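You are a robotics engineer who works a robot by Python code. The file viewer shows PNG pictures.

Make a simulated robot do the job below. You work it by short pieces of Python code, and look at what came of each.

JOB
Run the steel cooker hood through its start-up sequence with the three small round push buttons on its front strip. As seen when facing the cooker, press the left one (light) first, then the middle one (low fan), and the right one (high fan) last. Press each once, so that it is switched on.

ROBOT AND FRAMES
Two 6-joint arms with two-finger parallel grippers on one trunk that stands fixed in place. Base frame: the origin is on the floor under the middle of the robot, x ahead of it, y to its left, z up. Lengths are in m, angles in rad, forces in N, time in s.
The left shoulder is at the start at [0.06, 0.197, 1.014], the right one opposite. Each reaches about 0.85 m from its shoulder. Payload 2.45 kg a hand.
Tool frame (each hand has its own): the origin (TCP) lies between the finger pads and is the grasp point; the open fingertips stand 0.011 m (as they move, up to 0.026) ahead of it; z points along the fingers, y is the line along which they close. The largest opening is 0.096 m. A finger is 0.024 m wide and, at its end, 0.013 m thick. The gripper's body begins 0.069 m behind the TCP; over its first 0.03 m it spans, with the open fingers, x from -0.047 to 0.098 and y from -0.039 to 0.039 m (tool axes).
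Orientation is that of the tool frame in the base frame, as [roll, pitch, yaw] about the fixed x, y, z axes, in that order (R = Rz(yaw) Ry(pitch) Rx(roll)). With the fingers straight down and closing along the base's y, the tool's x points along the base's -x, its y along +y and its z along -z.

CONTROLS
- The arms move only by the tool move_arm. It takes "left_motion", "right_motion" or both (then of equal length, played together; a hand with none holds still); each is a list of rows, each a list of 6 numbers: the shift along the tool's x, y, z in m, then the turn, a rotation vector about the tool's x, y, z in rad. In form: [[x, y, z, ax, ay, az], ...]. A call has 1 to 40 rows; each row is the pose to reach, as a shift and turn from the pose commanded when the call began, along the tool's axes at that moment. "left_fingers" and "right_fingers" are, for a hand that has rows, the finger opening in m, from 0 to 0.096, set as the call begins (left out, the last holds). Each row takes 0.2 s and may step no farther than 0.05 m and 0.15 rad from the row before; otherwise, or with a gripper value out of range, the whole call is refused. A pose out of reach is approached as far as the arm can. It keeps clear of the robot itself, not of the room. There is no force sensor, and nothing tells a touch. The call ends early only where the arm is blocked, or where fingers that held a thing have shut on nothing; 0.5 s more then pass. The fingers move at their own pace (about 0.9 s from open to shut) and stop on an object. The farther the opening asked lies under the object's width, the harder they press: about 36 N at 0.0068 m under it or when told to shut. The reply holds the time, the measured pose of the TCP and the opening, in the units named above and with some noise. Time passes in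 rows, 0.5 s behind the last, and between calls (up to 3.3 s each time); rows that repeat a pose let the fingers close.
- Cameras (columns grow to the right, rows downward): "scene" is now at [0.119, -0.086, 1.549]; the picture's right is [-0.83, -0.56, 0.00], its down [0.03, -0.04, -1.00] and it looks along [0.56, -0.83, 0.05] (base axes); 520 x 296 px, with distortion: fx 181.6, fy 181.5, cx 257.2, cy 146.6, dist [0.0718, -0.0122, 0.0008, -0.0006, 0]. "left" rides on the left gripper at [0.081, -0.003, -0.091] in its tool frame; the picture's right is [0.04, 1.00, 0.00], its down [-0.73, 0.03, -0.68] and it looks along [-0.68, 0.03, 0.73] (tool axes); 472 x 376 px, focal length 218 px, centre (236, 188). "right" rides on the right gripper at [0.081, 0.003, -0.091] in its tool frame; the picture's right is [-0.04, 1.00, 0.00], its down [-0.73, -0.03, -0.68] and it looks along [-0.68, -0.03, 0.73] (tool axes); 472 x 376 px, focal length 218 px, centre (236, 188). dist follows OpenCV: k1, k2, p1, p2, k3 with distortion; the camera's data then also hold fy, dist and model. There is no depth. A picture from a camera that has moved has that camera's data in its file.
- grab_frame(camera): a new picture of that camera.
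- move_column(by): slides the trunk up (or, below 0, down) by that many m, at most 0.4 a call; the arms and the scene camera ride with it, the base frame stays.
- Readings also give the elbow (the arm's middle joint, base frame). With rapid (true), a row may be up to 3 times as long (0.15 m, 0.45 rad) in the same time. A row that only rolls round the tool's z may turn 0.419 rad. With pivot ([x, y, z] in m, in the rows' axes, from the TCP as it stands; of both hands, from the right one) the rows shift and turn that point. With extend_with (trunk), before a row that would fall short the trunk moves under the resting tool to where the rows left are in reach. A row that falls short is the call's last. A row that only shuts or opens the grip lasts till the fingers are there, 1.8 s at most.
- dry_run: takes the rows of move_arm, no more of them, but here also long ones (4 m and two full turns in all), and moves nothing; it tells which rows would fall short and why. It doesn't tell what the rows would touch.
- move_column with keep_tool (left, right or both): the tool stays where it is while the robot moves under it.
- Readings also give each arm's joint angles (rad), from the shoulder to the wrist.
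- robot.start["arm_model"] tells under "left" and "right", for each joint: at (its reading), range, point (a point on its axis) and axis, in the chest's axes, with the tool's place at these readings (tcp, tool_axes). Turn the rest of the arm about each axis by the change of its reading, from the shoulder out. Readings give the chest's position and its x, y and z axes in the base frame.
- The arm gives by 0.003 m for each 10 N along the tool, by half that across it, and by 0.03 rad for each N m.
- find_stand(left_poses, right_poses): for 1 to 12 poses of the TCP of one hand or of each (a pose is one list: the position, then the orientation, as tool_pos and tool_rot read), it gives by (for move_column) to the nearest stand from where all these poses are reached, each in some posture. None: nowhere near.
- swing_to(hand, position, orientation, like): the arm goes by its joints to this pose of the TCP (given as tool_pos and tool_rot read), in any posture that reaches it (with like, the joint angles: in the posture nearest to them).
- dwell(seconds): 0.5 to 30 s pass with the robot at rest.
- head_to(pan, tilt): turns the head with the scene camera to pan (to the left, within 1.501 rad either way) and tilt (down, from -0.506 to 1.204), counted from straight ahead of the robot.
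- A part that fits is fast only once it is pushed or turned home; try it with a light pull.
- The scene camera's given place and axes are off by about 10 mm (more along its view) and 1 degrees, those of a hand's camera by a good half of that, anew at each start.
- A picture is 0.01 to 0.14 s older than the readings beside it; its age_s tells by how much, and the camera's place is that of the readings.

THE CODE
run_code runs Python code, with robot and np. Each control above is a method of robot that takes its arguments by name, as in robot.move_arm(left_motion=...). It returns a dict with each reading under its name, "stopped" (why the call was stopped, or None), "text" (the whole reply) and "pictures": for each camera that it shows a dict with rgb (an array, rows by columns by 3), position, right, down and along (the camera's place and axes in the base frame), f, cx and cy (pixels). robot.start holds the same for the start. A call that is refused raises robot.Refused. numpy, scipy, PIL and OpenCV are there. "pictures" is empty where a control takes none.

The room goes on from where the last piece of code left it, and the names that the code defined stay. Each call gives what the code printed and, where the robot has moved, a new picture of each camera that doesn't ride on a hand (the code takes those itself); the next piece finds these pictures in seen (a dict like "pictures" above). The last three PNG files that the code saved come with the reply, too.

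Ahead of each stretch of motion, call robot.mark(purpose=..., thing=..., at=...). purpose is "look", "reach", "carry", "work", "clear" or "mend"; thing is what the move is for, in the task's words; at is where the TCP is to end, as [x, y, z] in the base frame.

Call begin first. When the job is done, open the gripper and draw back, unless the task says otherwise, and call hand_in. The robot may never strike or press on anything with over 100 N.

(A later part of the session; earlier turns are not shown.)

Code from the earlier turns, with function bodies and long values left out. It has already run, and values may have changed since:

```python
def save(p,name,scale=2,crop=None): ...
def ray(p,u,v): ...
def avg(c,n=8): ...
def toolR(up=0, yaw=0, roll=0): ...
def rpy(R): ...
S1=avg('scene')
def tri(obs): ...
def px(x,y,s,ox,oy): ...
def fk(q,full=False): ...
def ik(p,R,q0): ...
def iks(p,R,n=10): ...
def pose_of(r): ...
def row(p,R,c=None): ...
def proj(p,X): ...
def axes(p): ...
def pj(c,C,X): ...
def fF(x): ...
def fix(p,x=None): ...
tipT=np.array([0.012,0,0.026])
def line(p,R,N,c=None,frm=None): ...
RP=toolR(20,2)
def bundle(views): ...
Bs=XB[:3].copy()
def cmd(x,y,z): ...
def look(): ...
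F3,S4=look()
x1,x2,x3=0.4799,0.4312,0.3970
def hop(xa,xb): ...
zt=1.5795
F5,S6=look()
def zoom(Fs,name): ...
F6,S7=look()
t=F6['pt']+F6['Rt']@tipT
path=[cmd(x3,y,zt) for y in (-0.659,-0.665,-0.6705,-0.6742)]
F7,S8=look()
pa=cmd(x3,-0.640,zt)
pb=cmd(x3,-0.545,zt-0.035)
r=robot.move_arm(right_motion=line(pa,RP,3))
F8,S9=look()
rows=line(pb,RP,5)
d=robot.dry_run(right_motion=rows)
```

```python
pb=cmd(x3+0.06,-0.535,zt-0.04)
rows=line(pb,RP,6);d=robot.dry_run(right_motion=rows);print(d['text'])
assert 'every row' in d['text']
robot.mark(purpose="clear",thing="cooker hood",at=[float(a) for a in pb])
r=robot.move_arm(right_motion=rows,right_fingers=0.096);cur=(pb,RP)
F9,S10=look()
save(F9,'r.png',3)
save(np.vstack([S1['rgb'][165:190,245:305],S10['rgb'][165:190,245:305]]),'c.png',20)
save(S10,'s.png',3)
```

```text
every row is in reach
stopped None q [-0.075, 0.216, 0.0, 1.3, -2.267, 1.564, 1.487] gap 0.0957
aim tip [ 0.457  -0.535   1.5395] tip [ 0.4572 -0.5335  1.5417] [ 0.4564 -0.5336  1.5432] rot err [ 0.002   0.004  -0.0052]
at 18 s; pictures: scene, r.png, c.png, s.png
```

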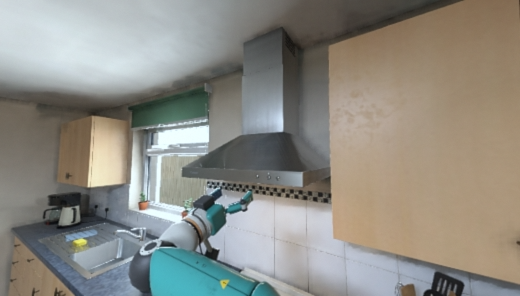

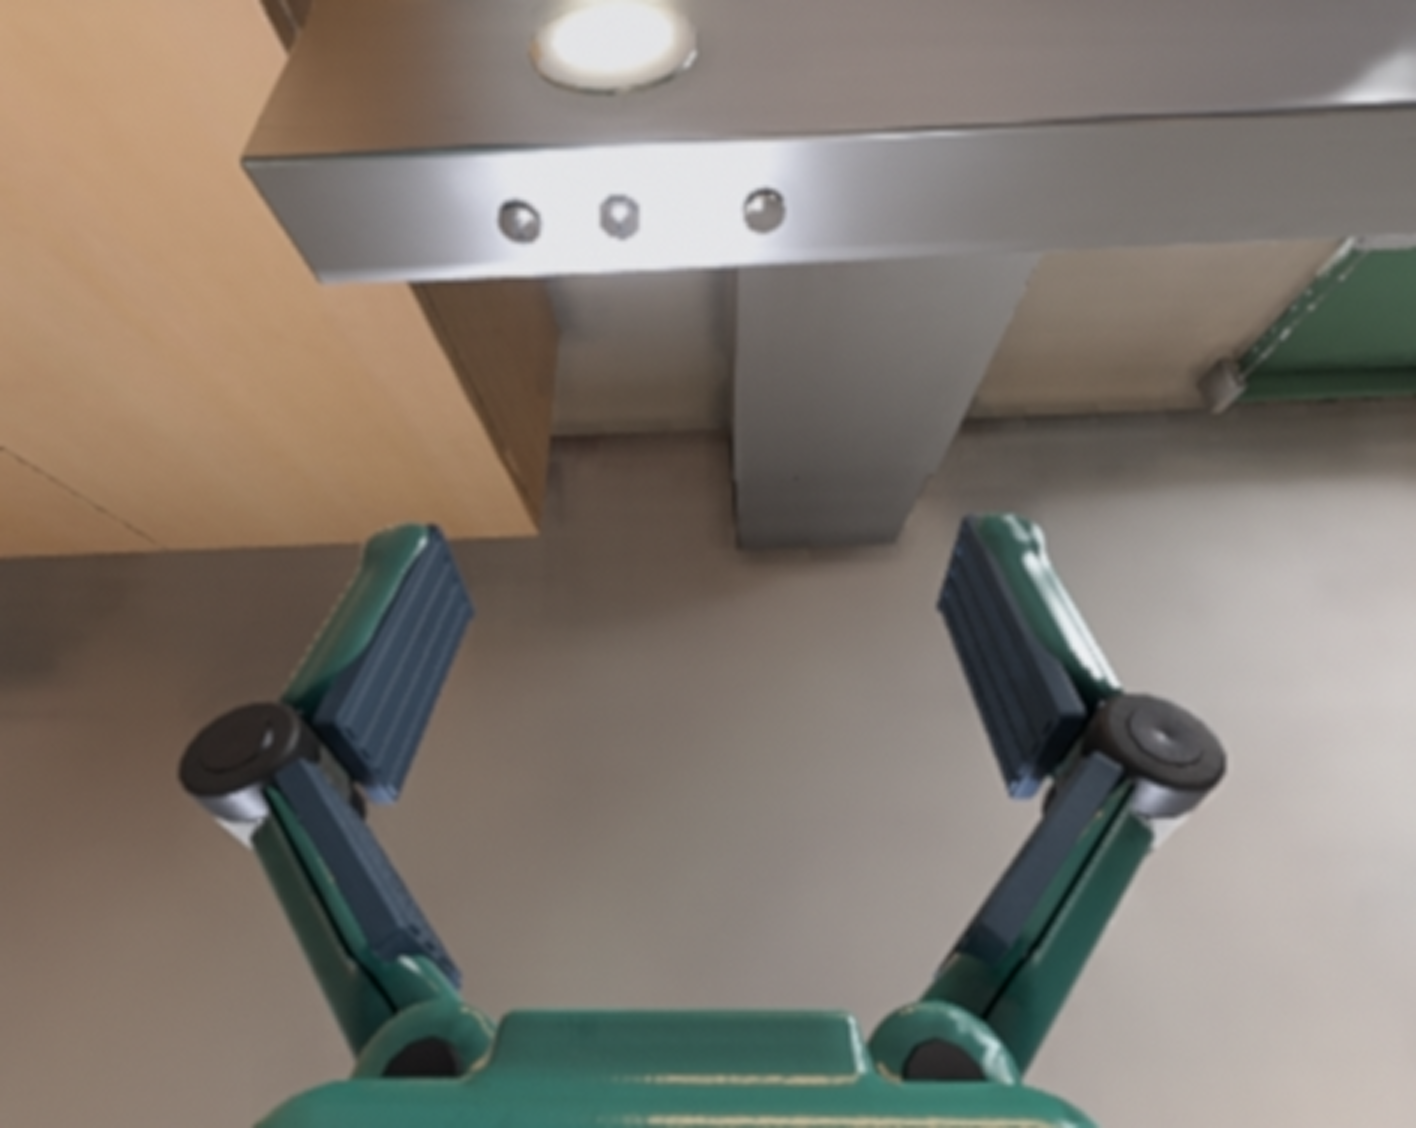

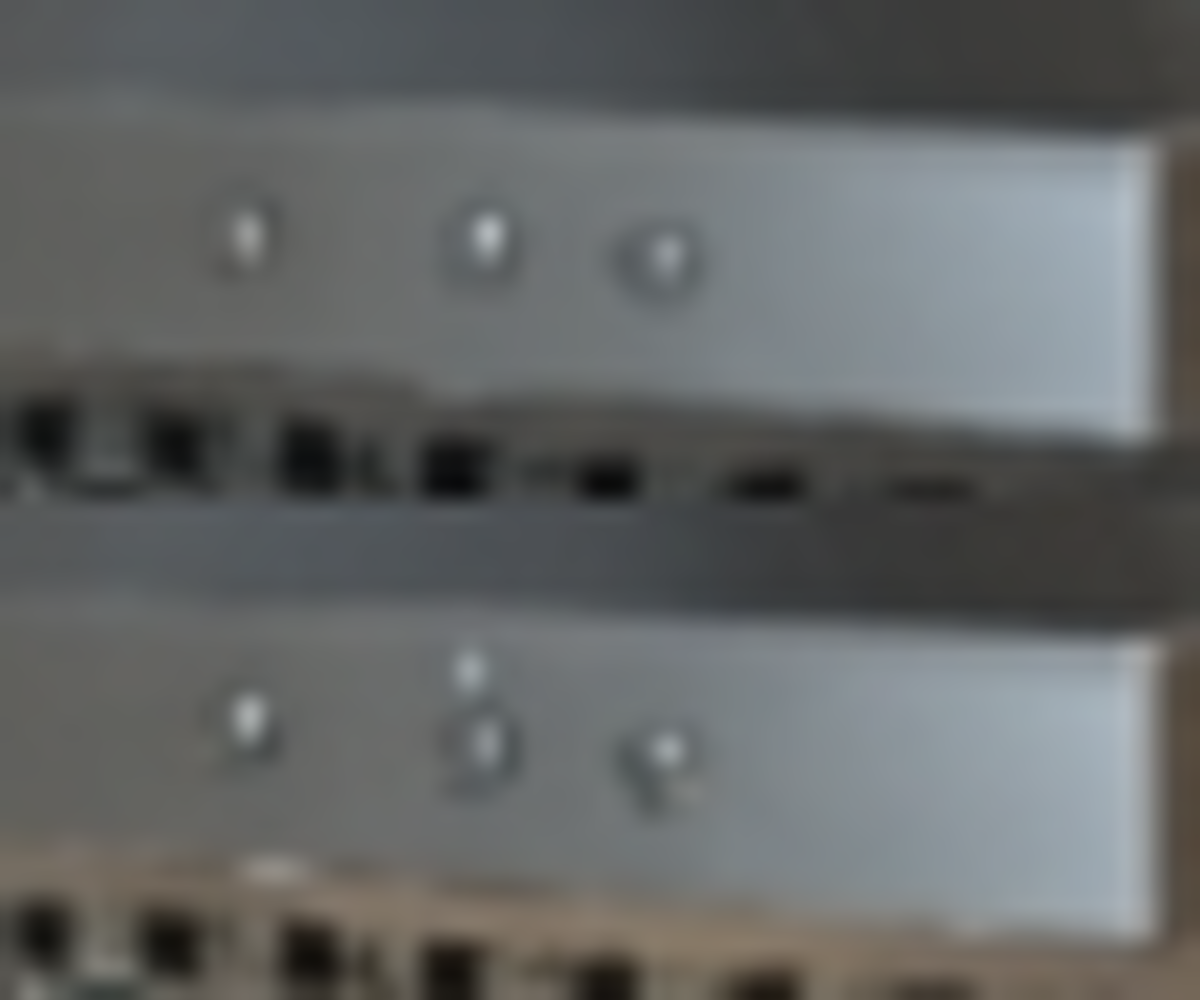

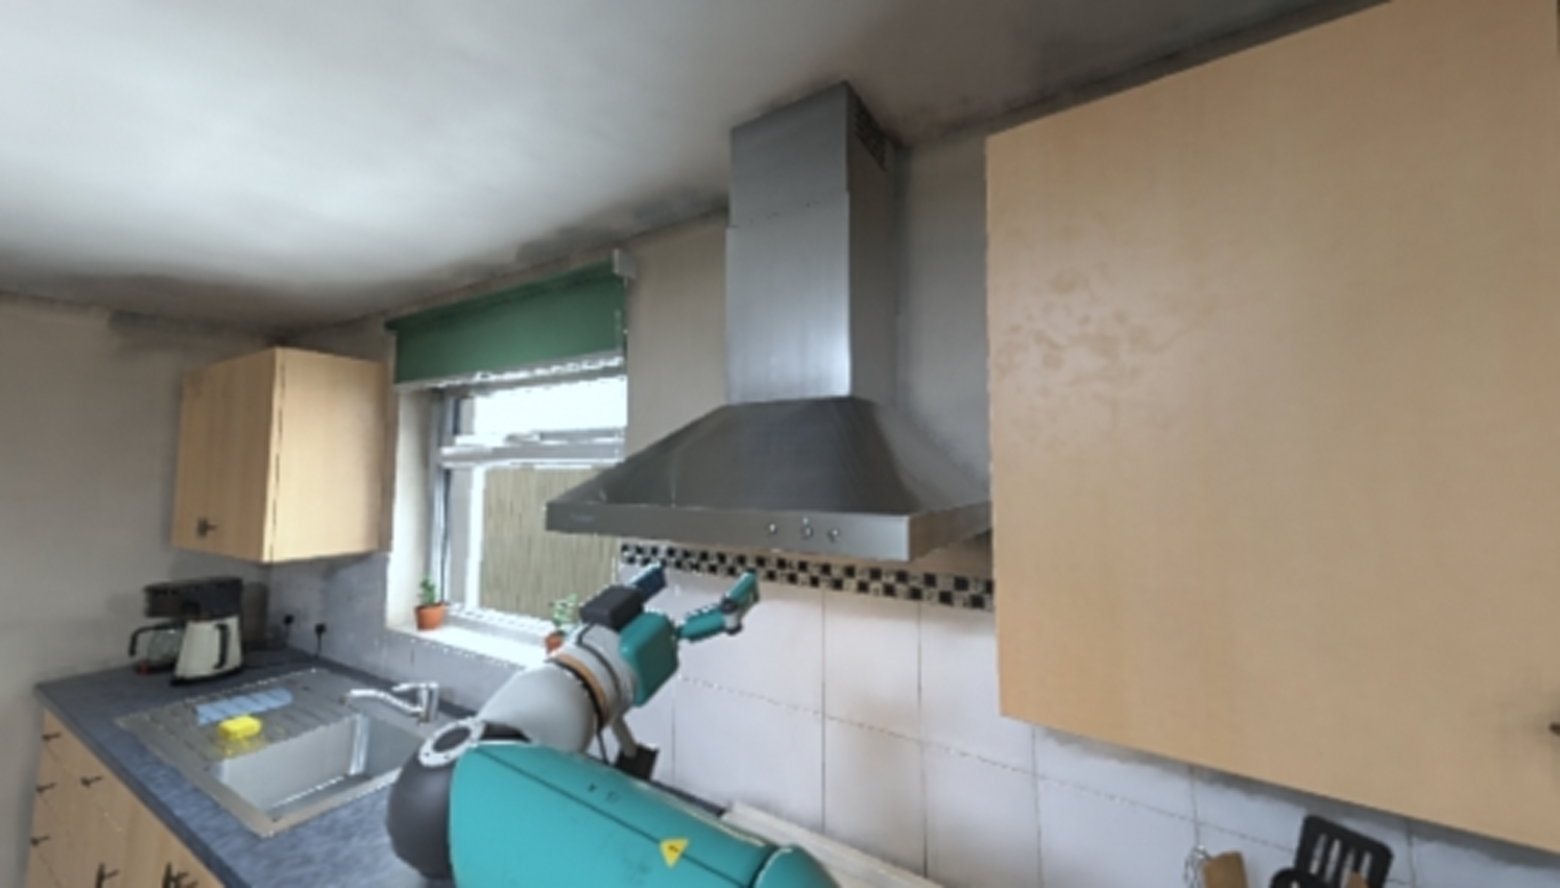

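```python
def enh(F,lo_=190,hi_=245):
    u,v=proj(F,Bs[2]+[0.015,-0.002,0.008]).round().astype(int)
    c=F['rgb'][v-18:v+18,u-45:u+45]
    return np.clip((c-lo_)/(hi_-lo_),0,1)*255
save(np.vstack([np.hstack([enh(F6),enh(F8)]),np.hstack([enh(F9),enh(F9,0,255)])]),'a.png',10)
ims=[S['rgb'][165:190,245:305].astype(float) for S in (S7,S9,S10,seen['scene'])]
save(np.vstack([np.hstack(ims[:2]),np.hstack(ims[2:])]),'b.png',14)
fr=[robot.grab_frame(camera='scene')['pictures']['scene']['rgb'].astype(float) for i in range(3)]
print(np.abs(fr[0]-fr[1]).max(),np.abs(fr[0]-S10['rgb']).max())
```

```text
5.0 4.0
at 18 s; pictures: a.png, b.png
```

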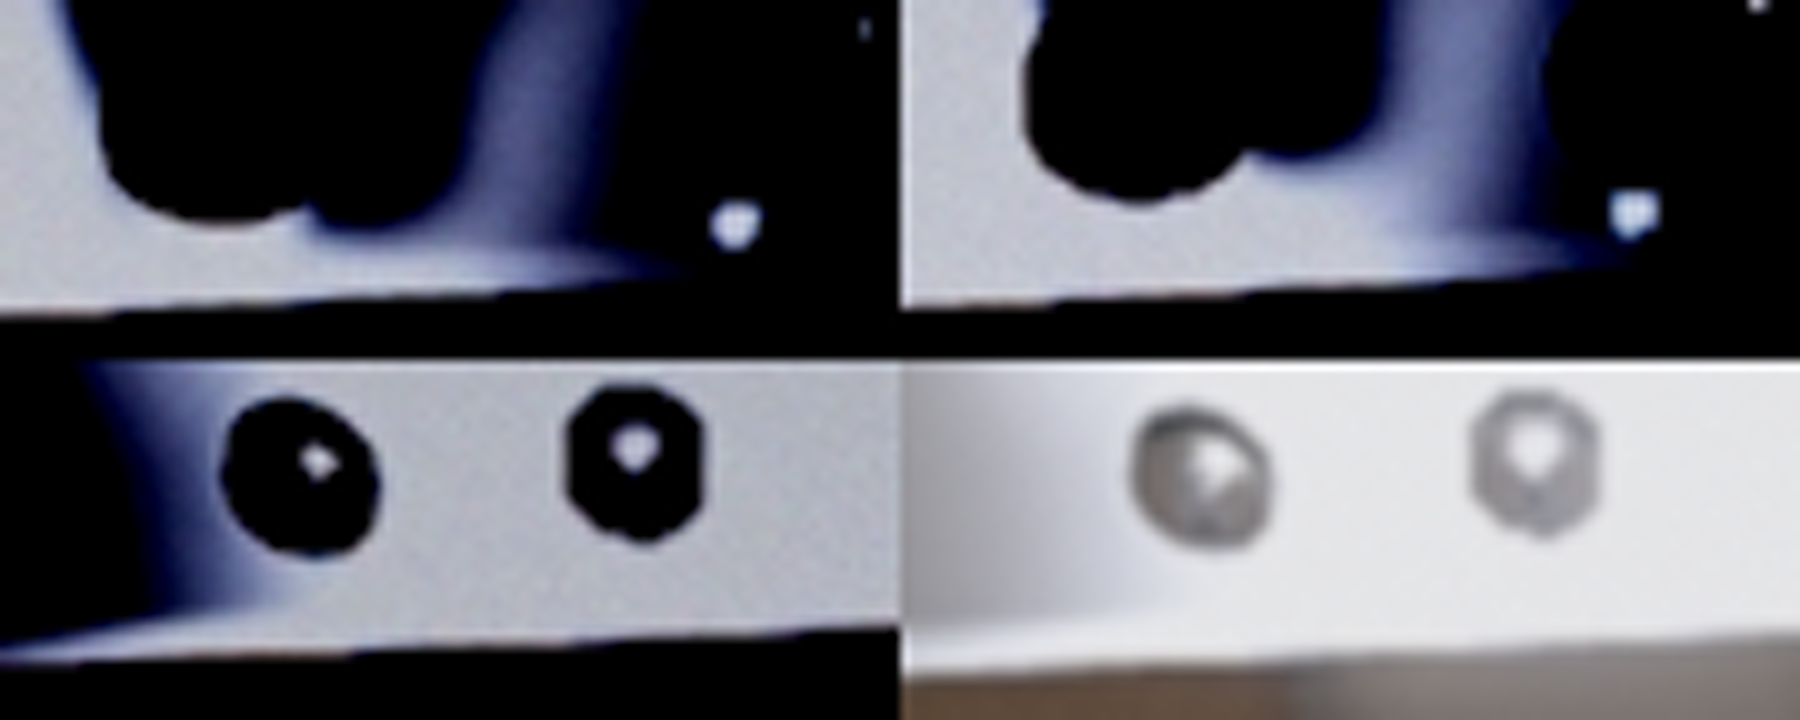

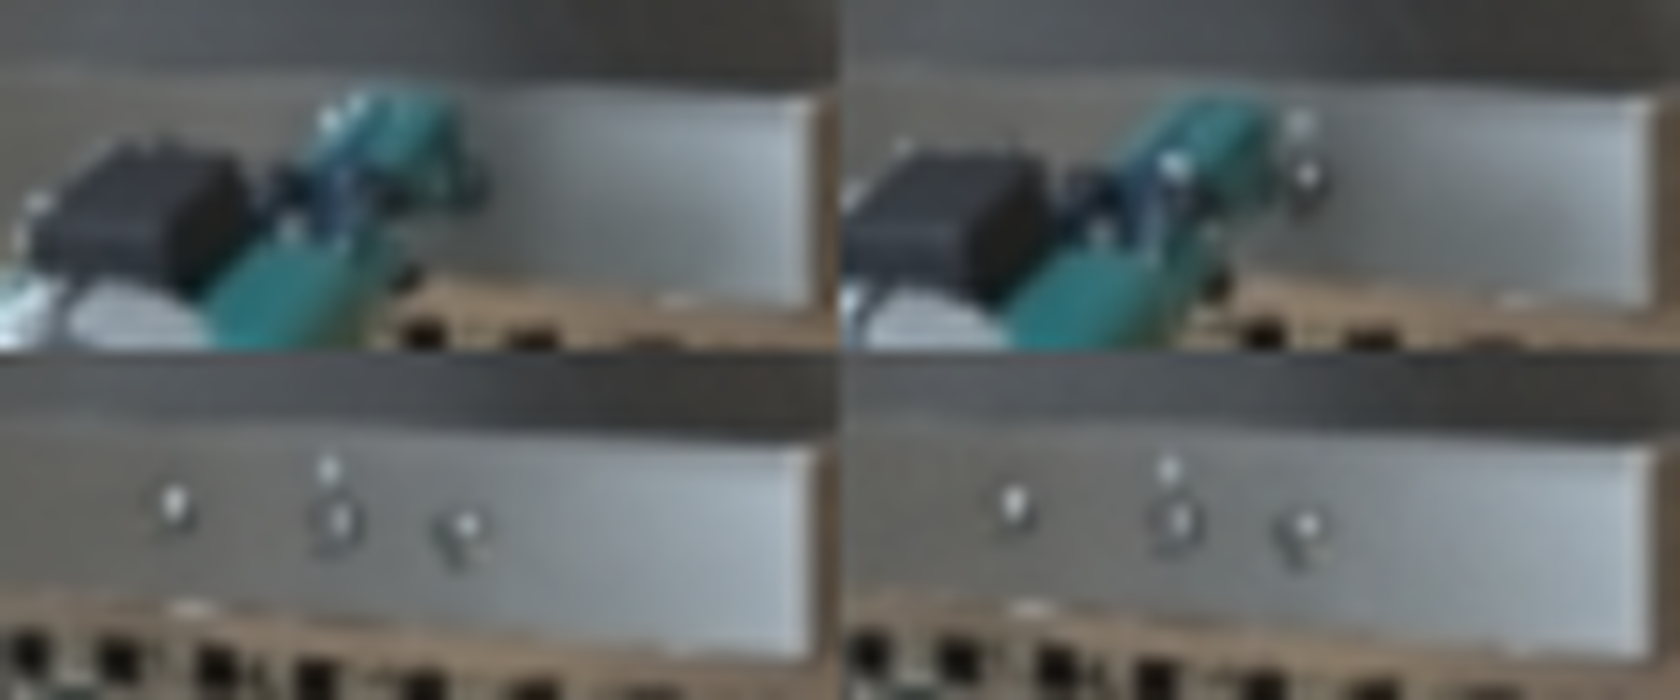

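```python
r=robot.dwell(seconds=0.5)
F10,S11=look()
save(np.vstack([S10['rgb'][165:190,245:305],S11['rgb'][165:190,245:305]]),'c.png',20)
save(np.hstack([enh(F10),enh(F10,0,255)]),'a.png',10)
```

```text
stopped None q [-0.075, 0.215, 0.0, 1.3, -2.269, 1.564, 1.487] gap 0.0957
aim tip [ 0.457  -0.535   1.5395] tip [ 0.457  -0.5338  1.5419] [ 0.4562 -0.5339  1.5434] rot err [ 0.0019  0.0039 -0.0055]
at 19 s; pictures: scene, r.png, c.png, a.png
```

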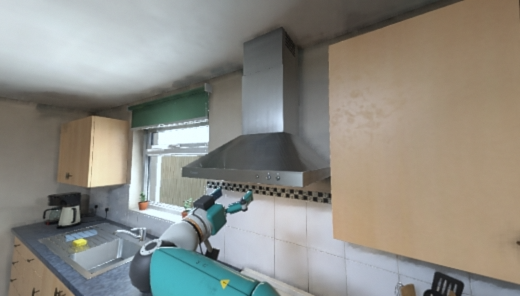

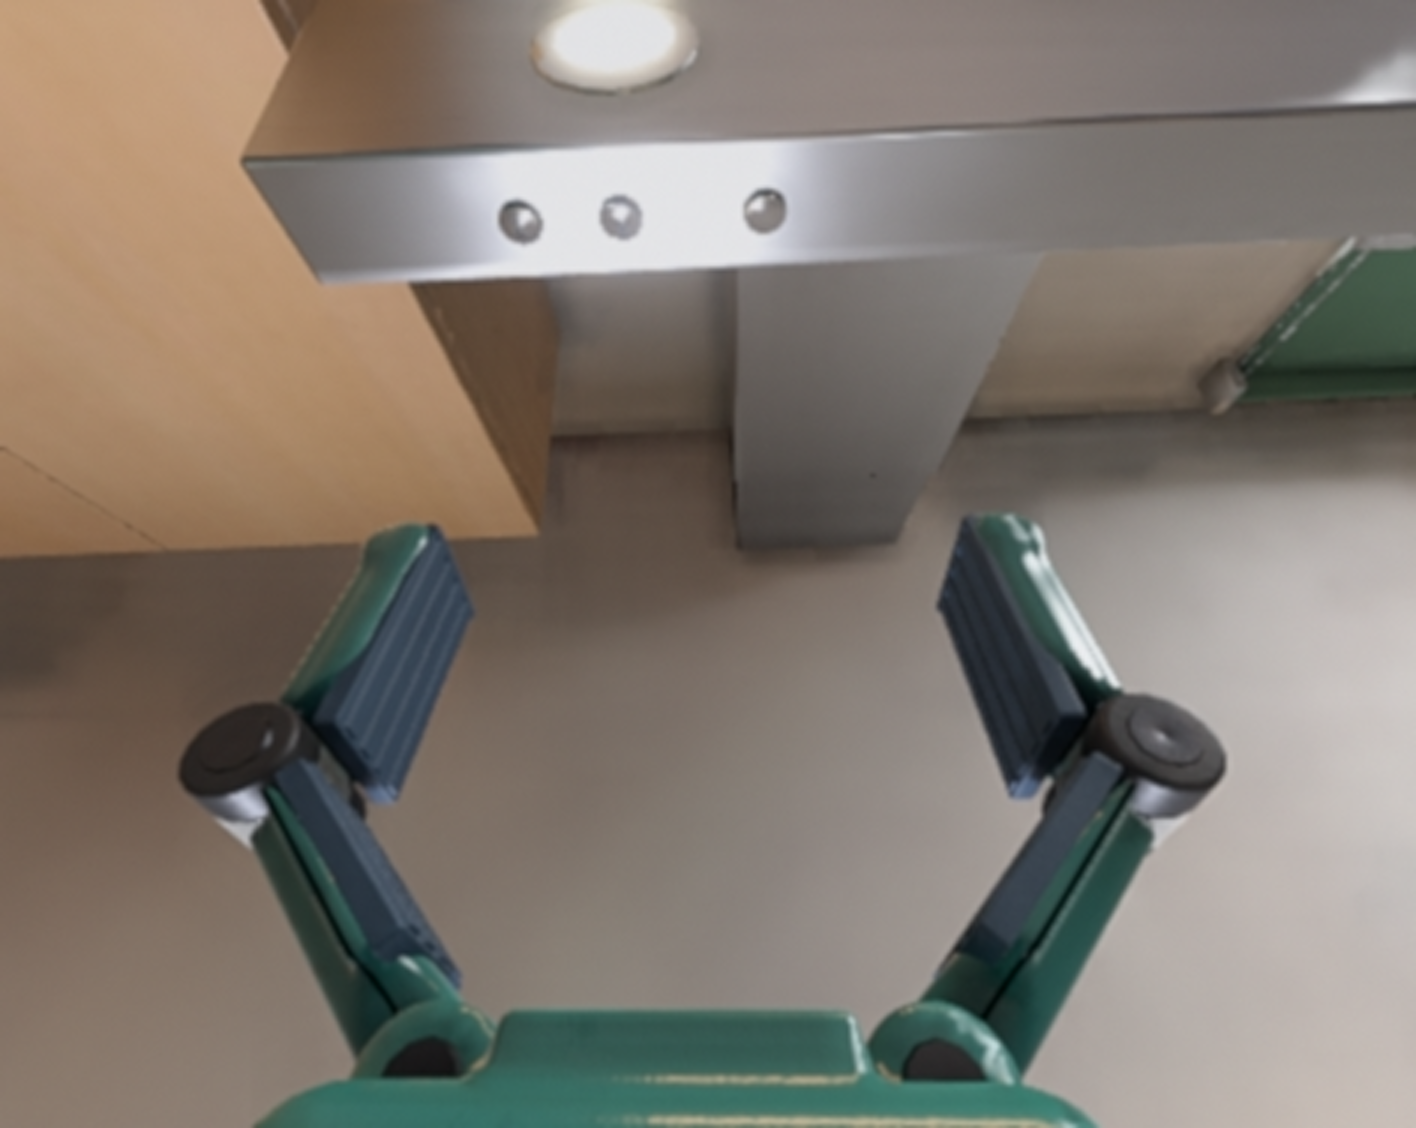

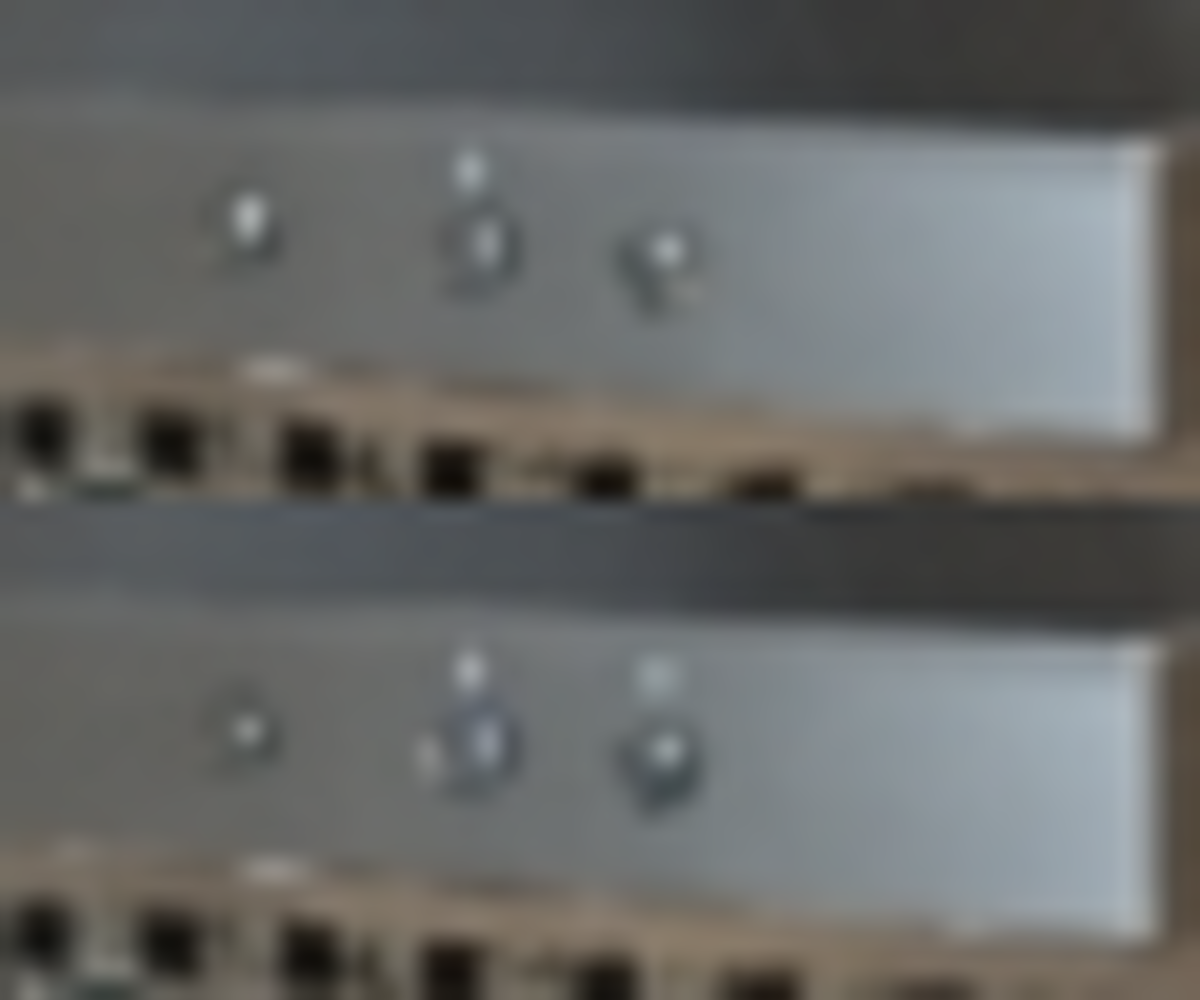

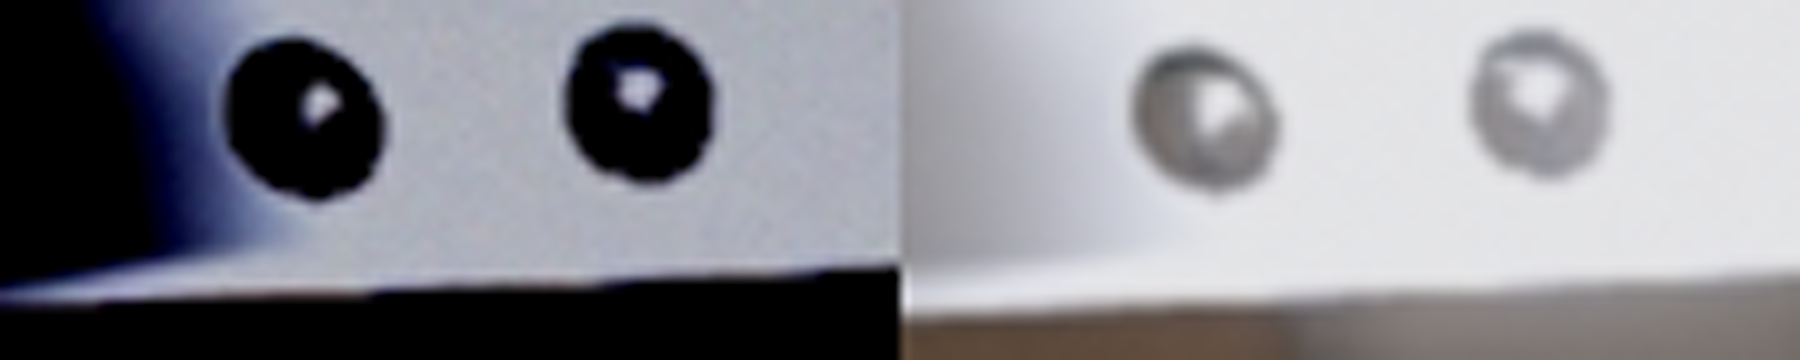

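Request:
hand_in()

```text
Handed in.
```

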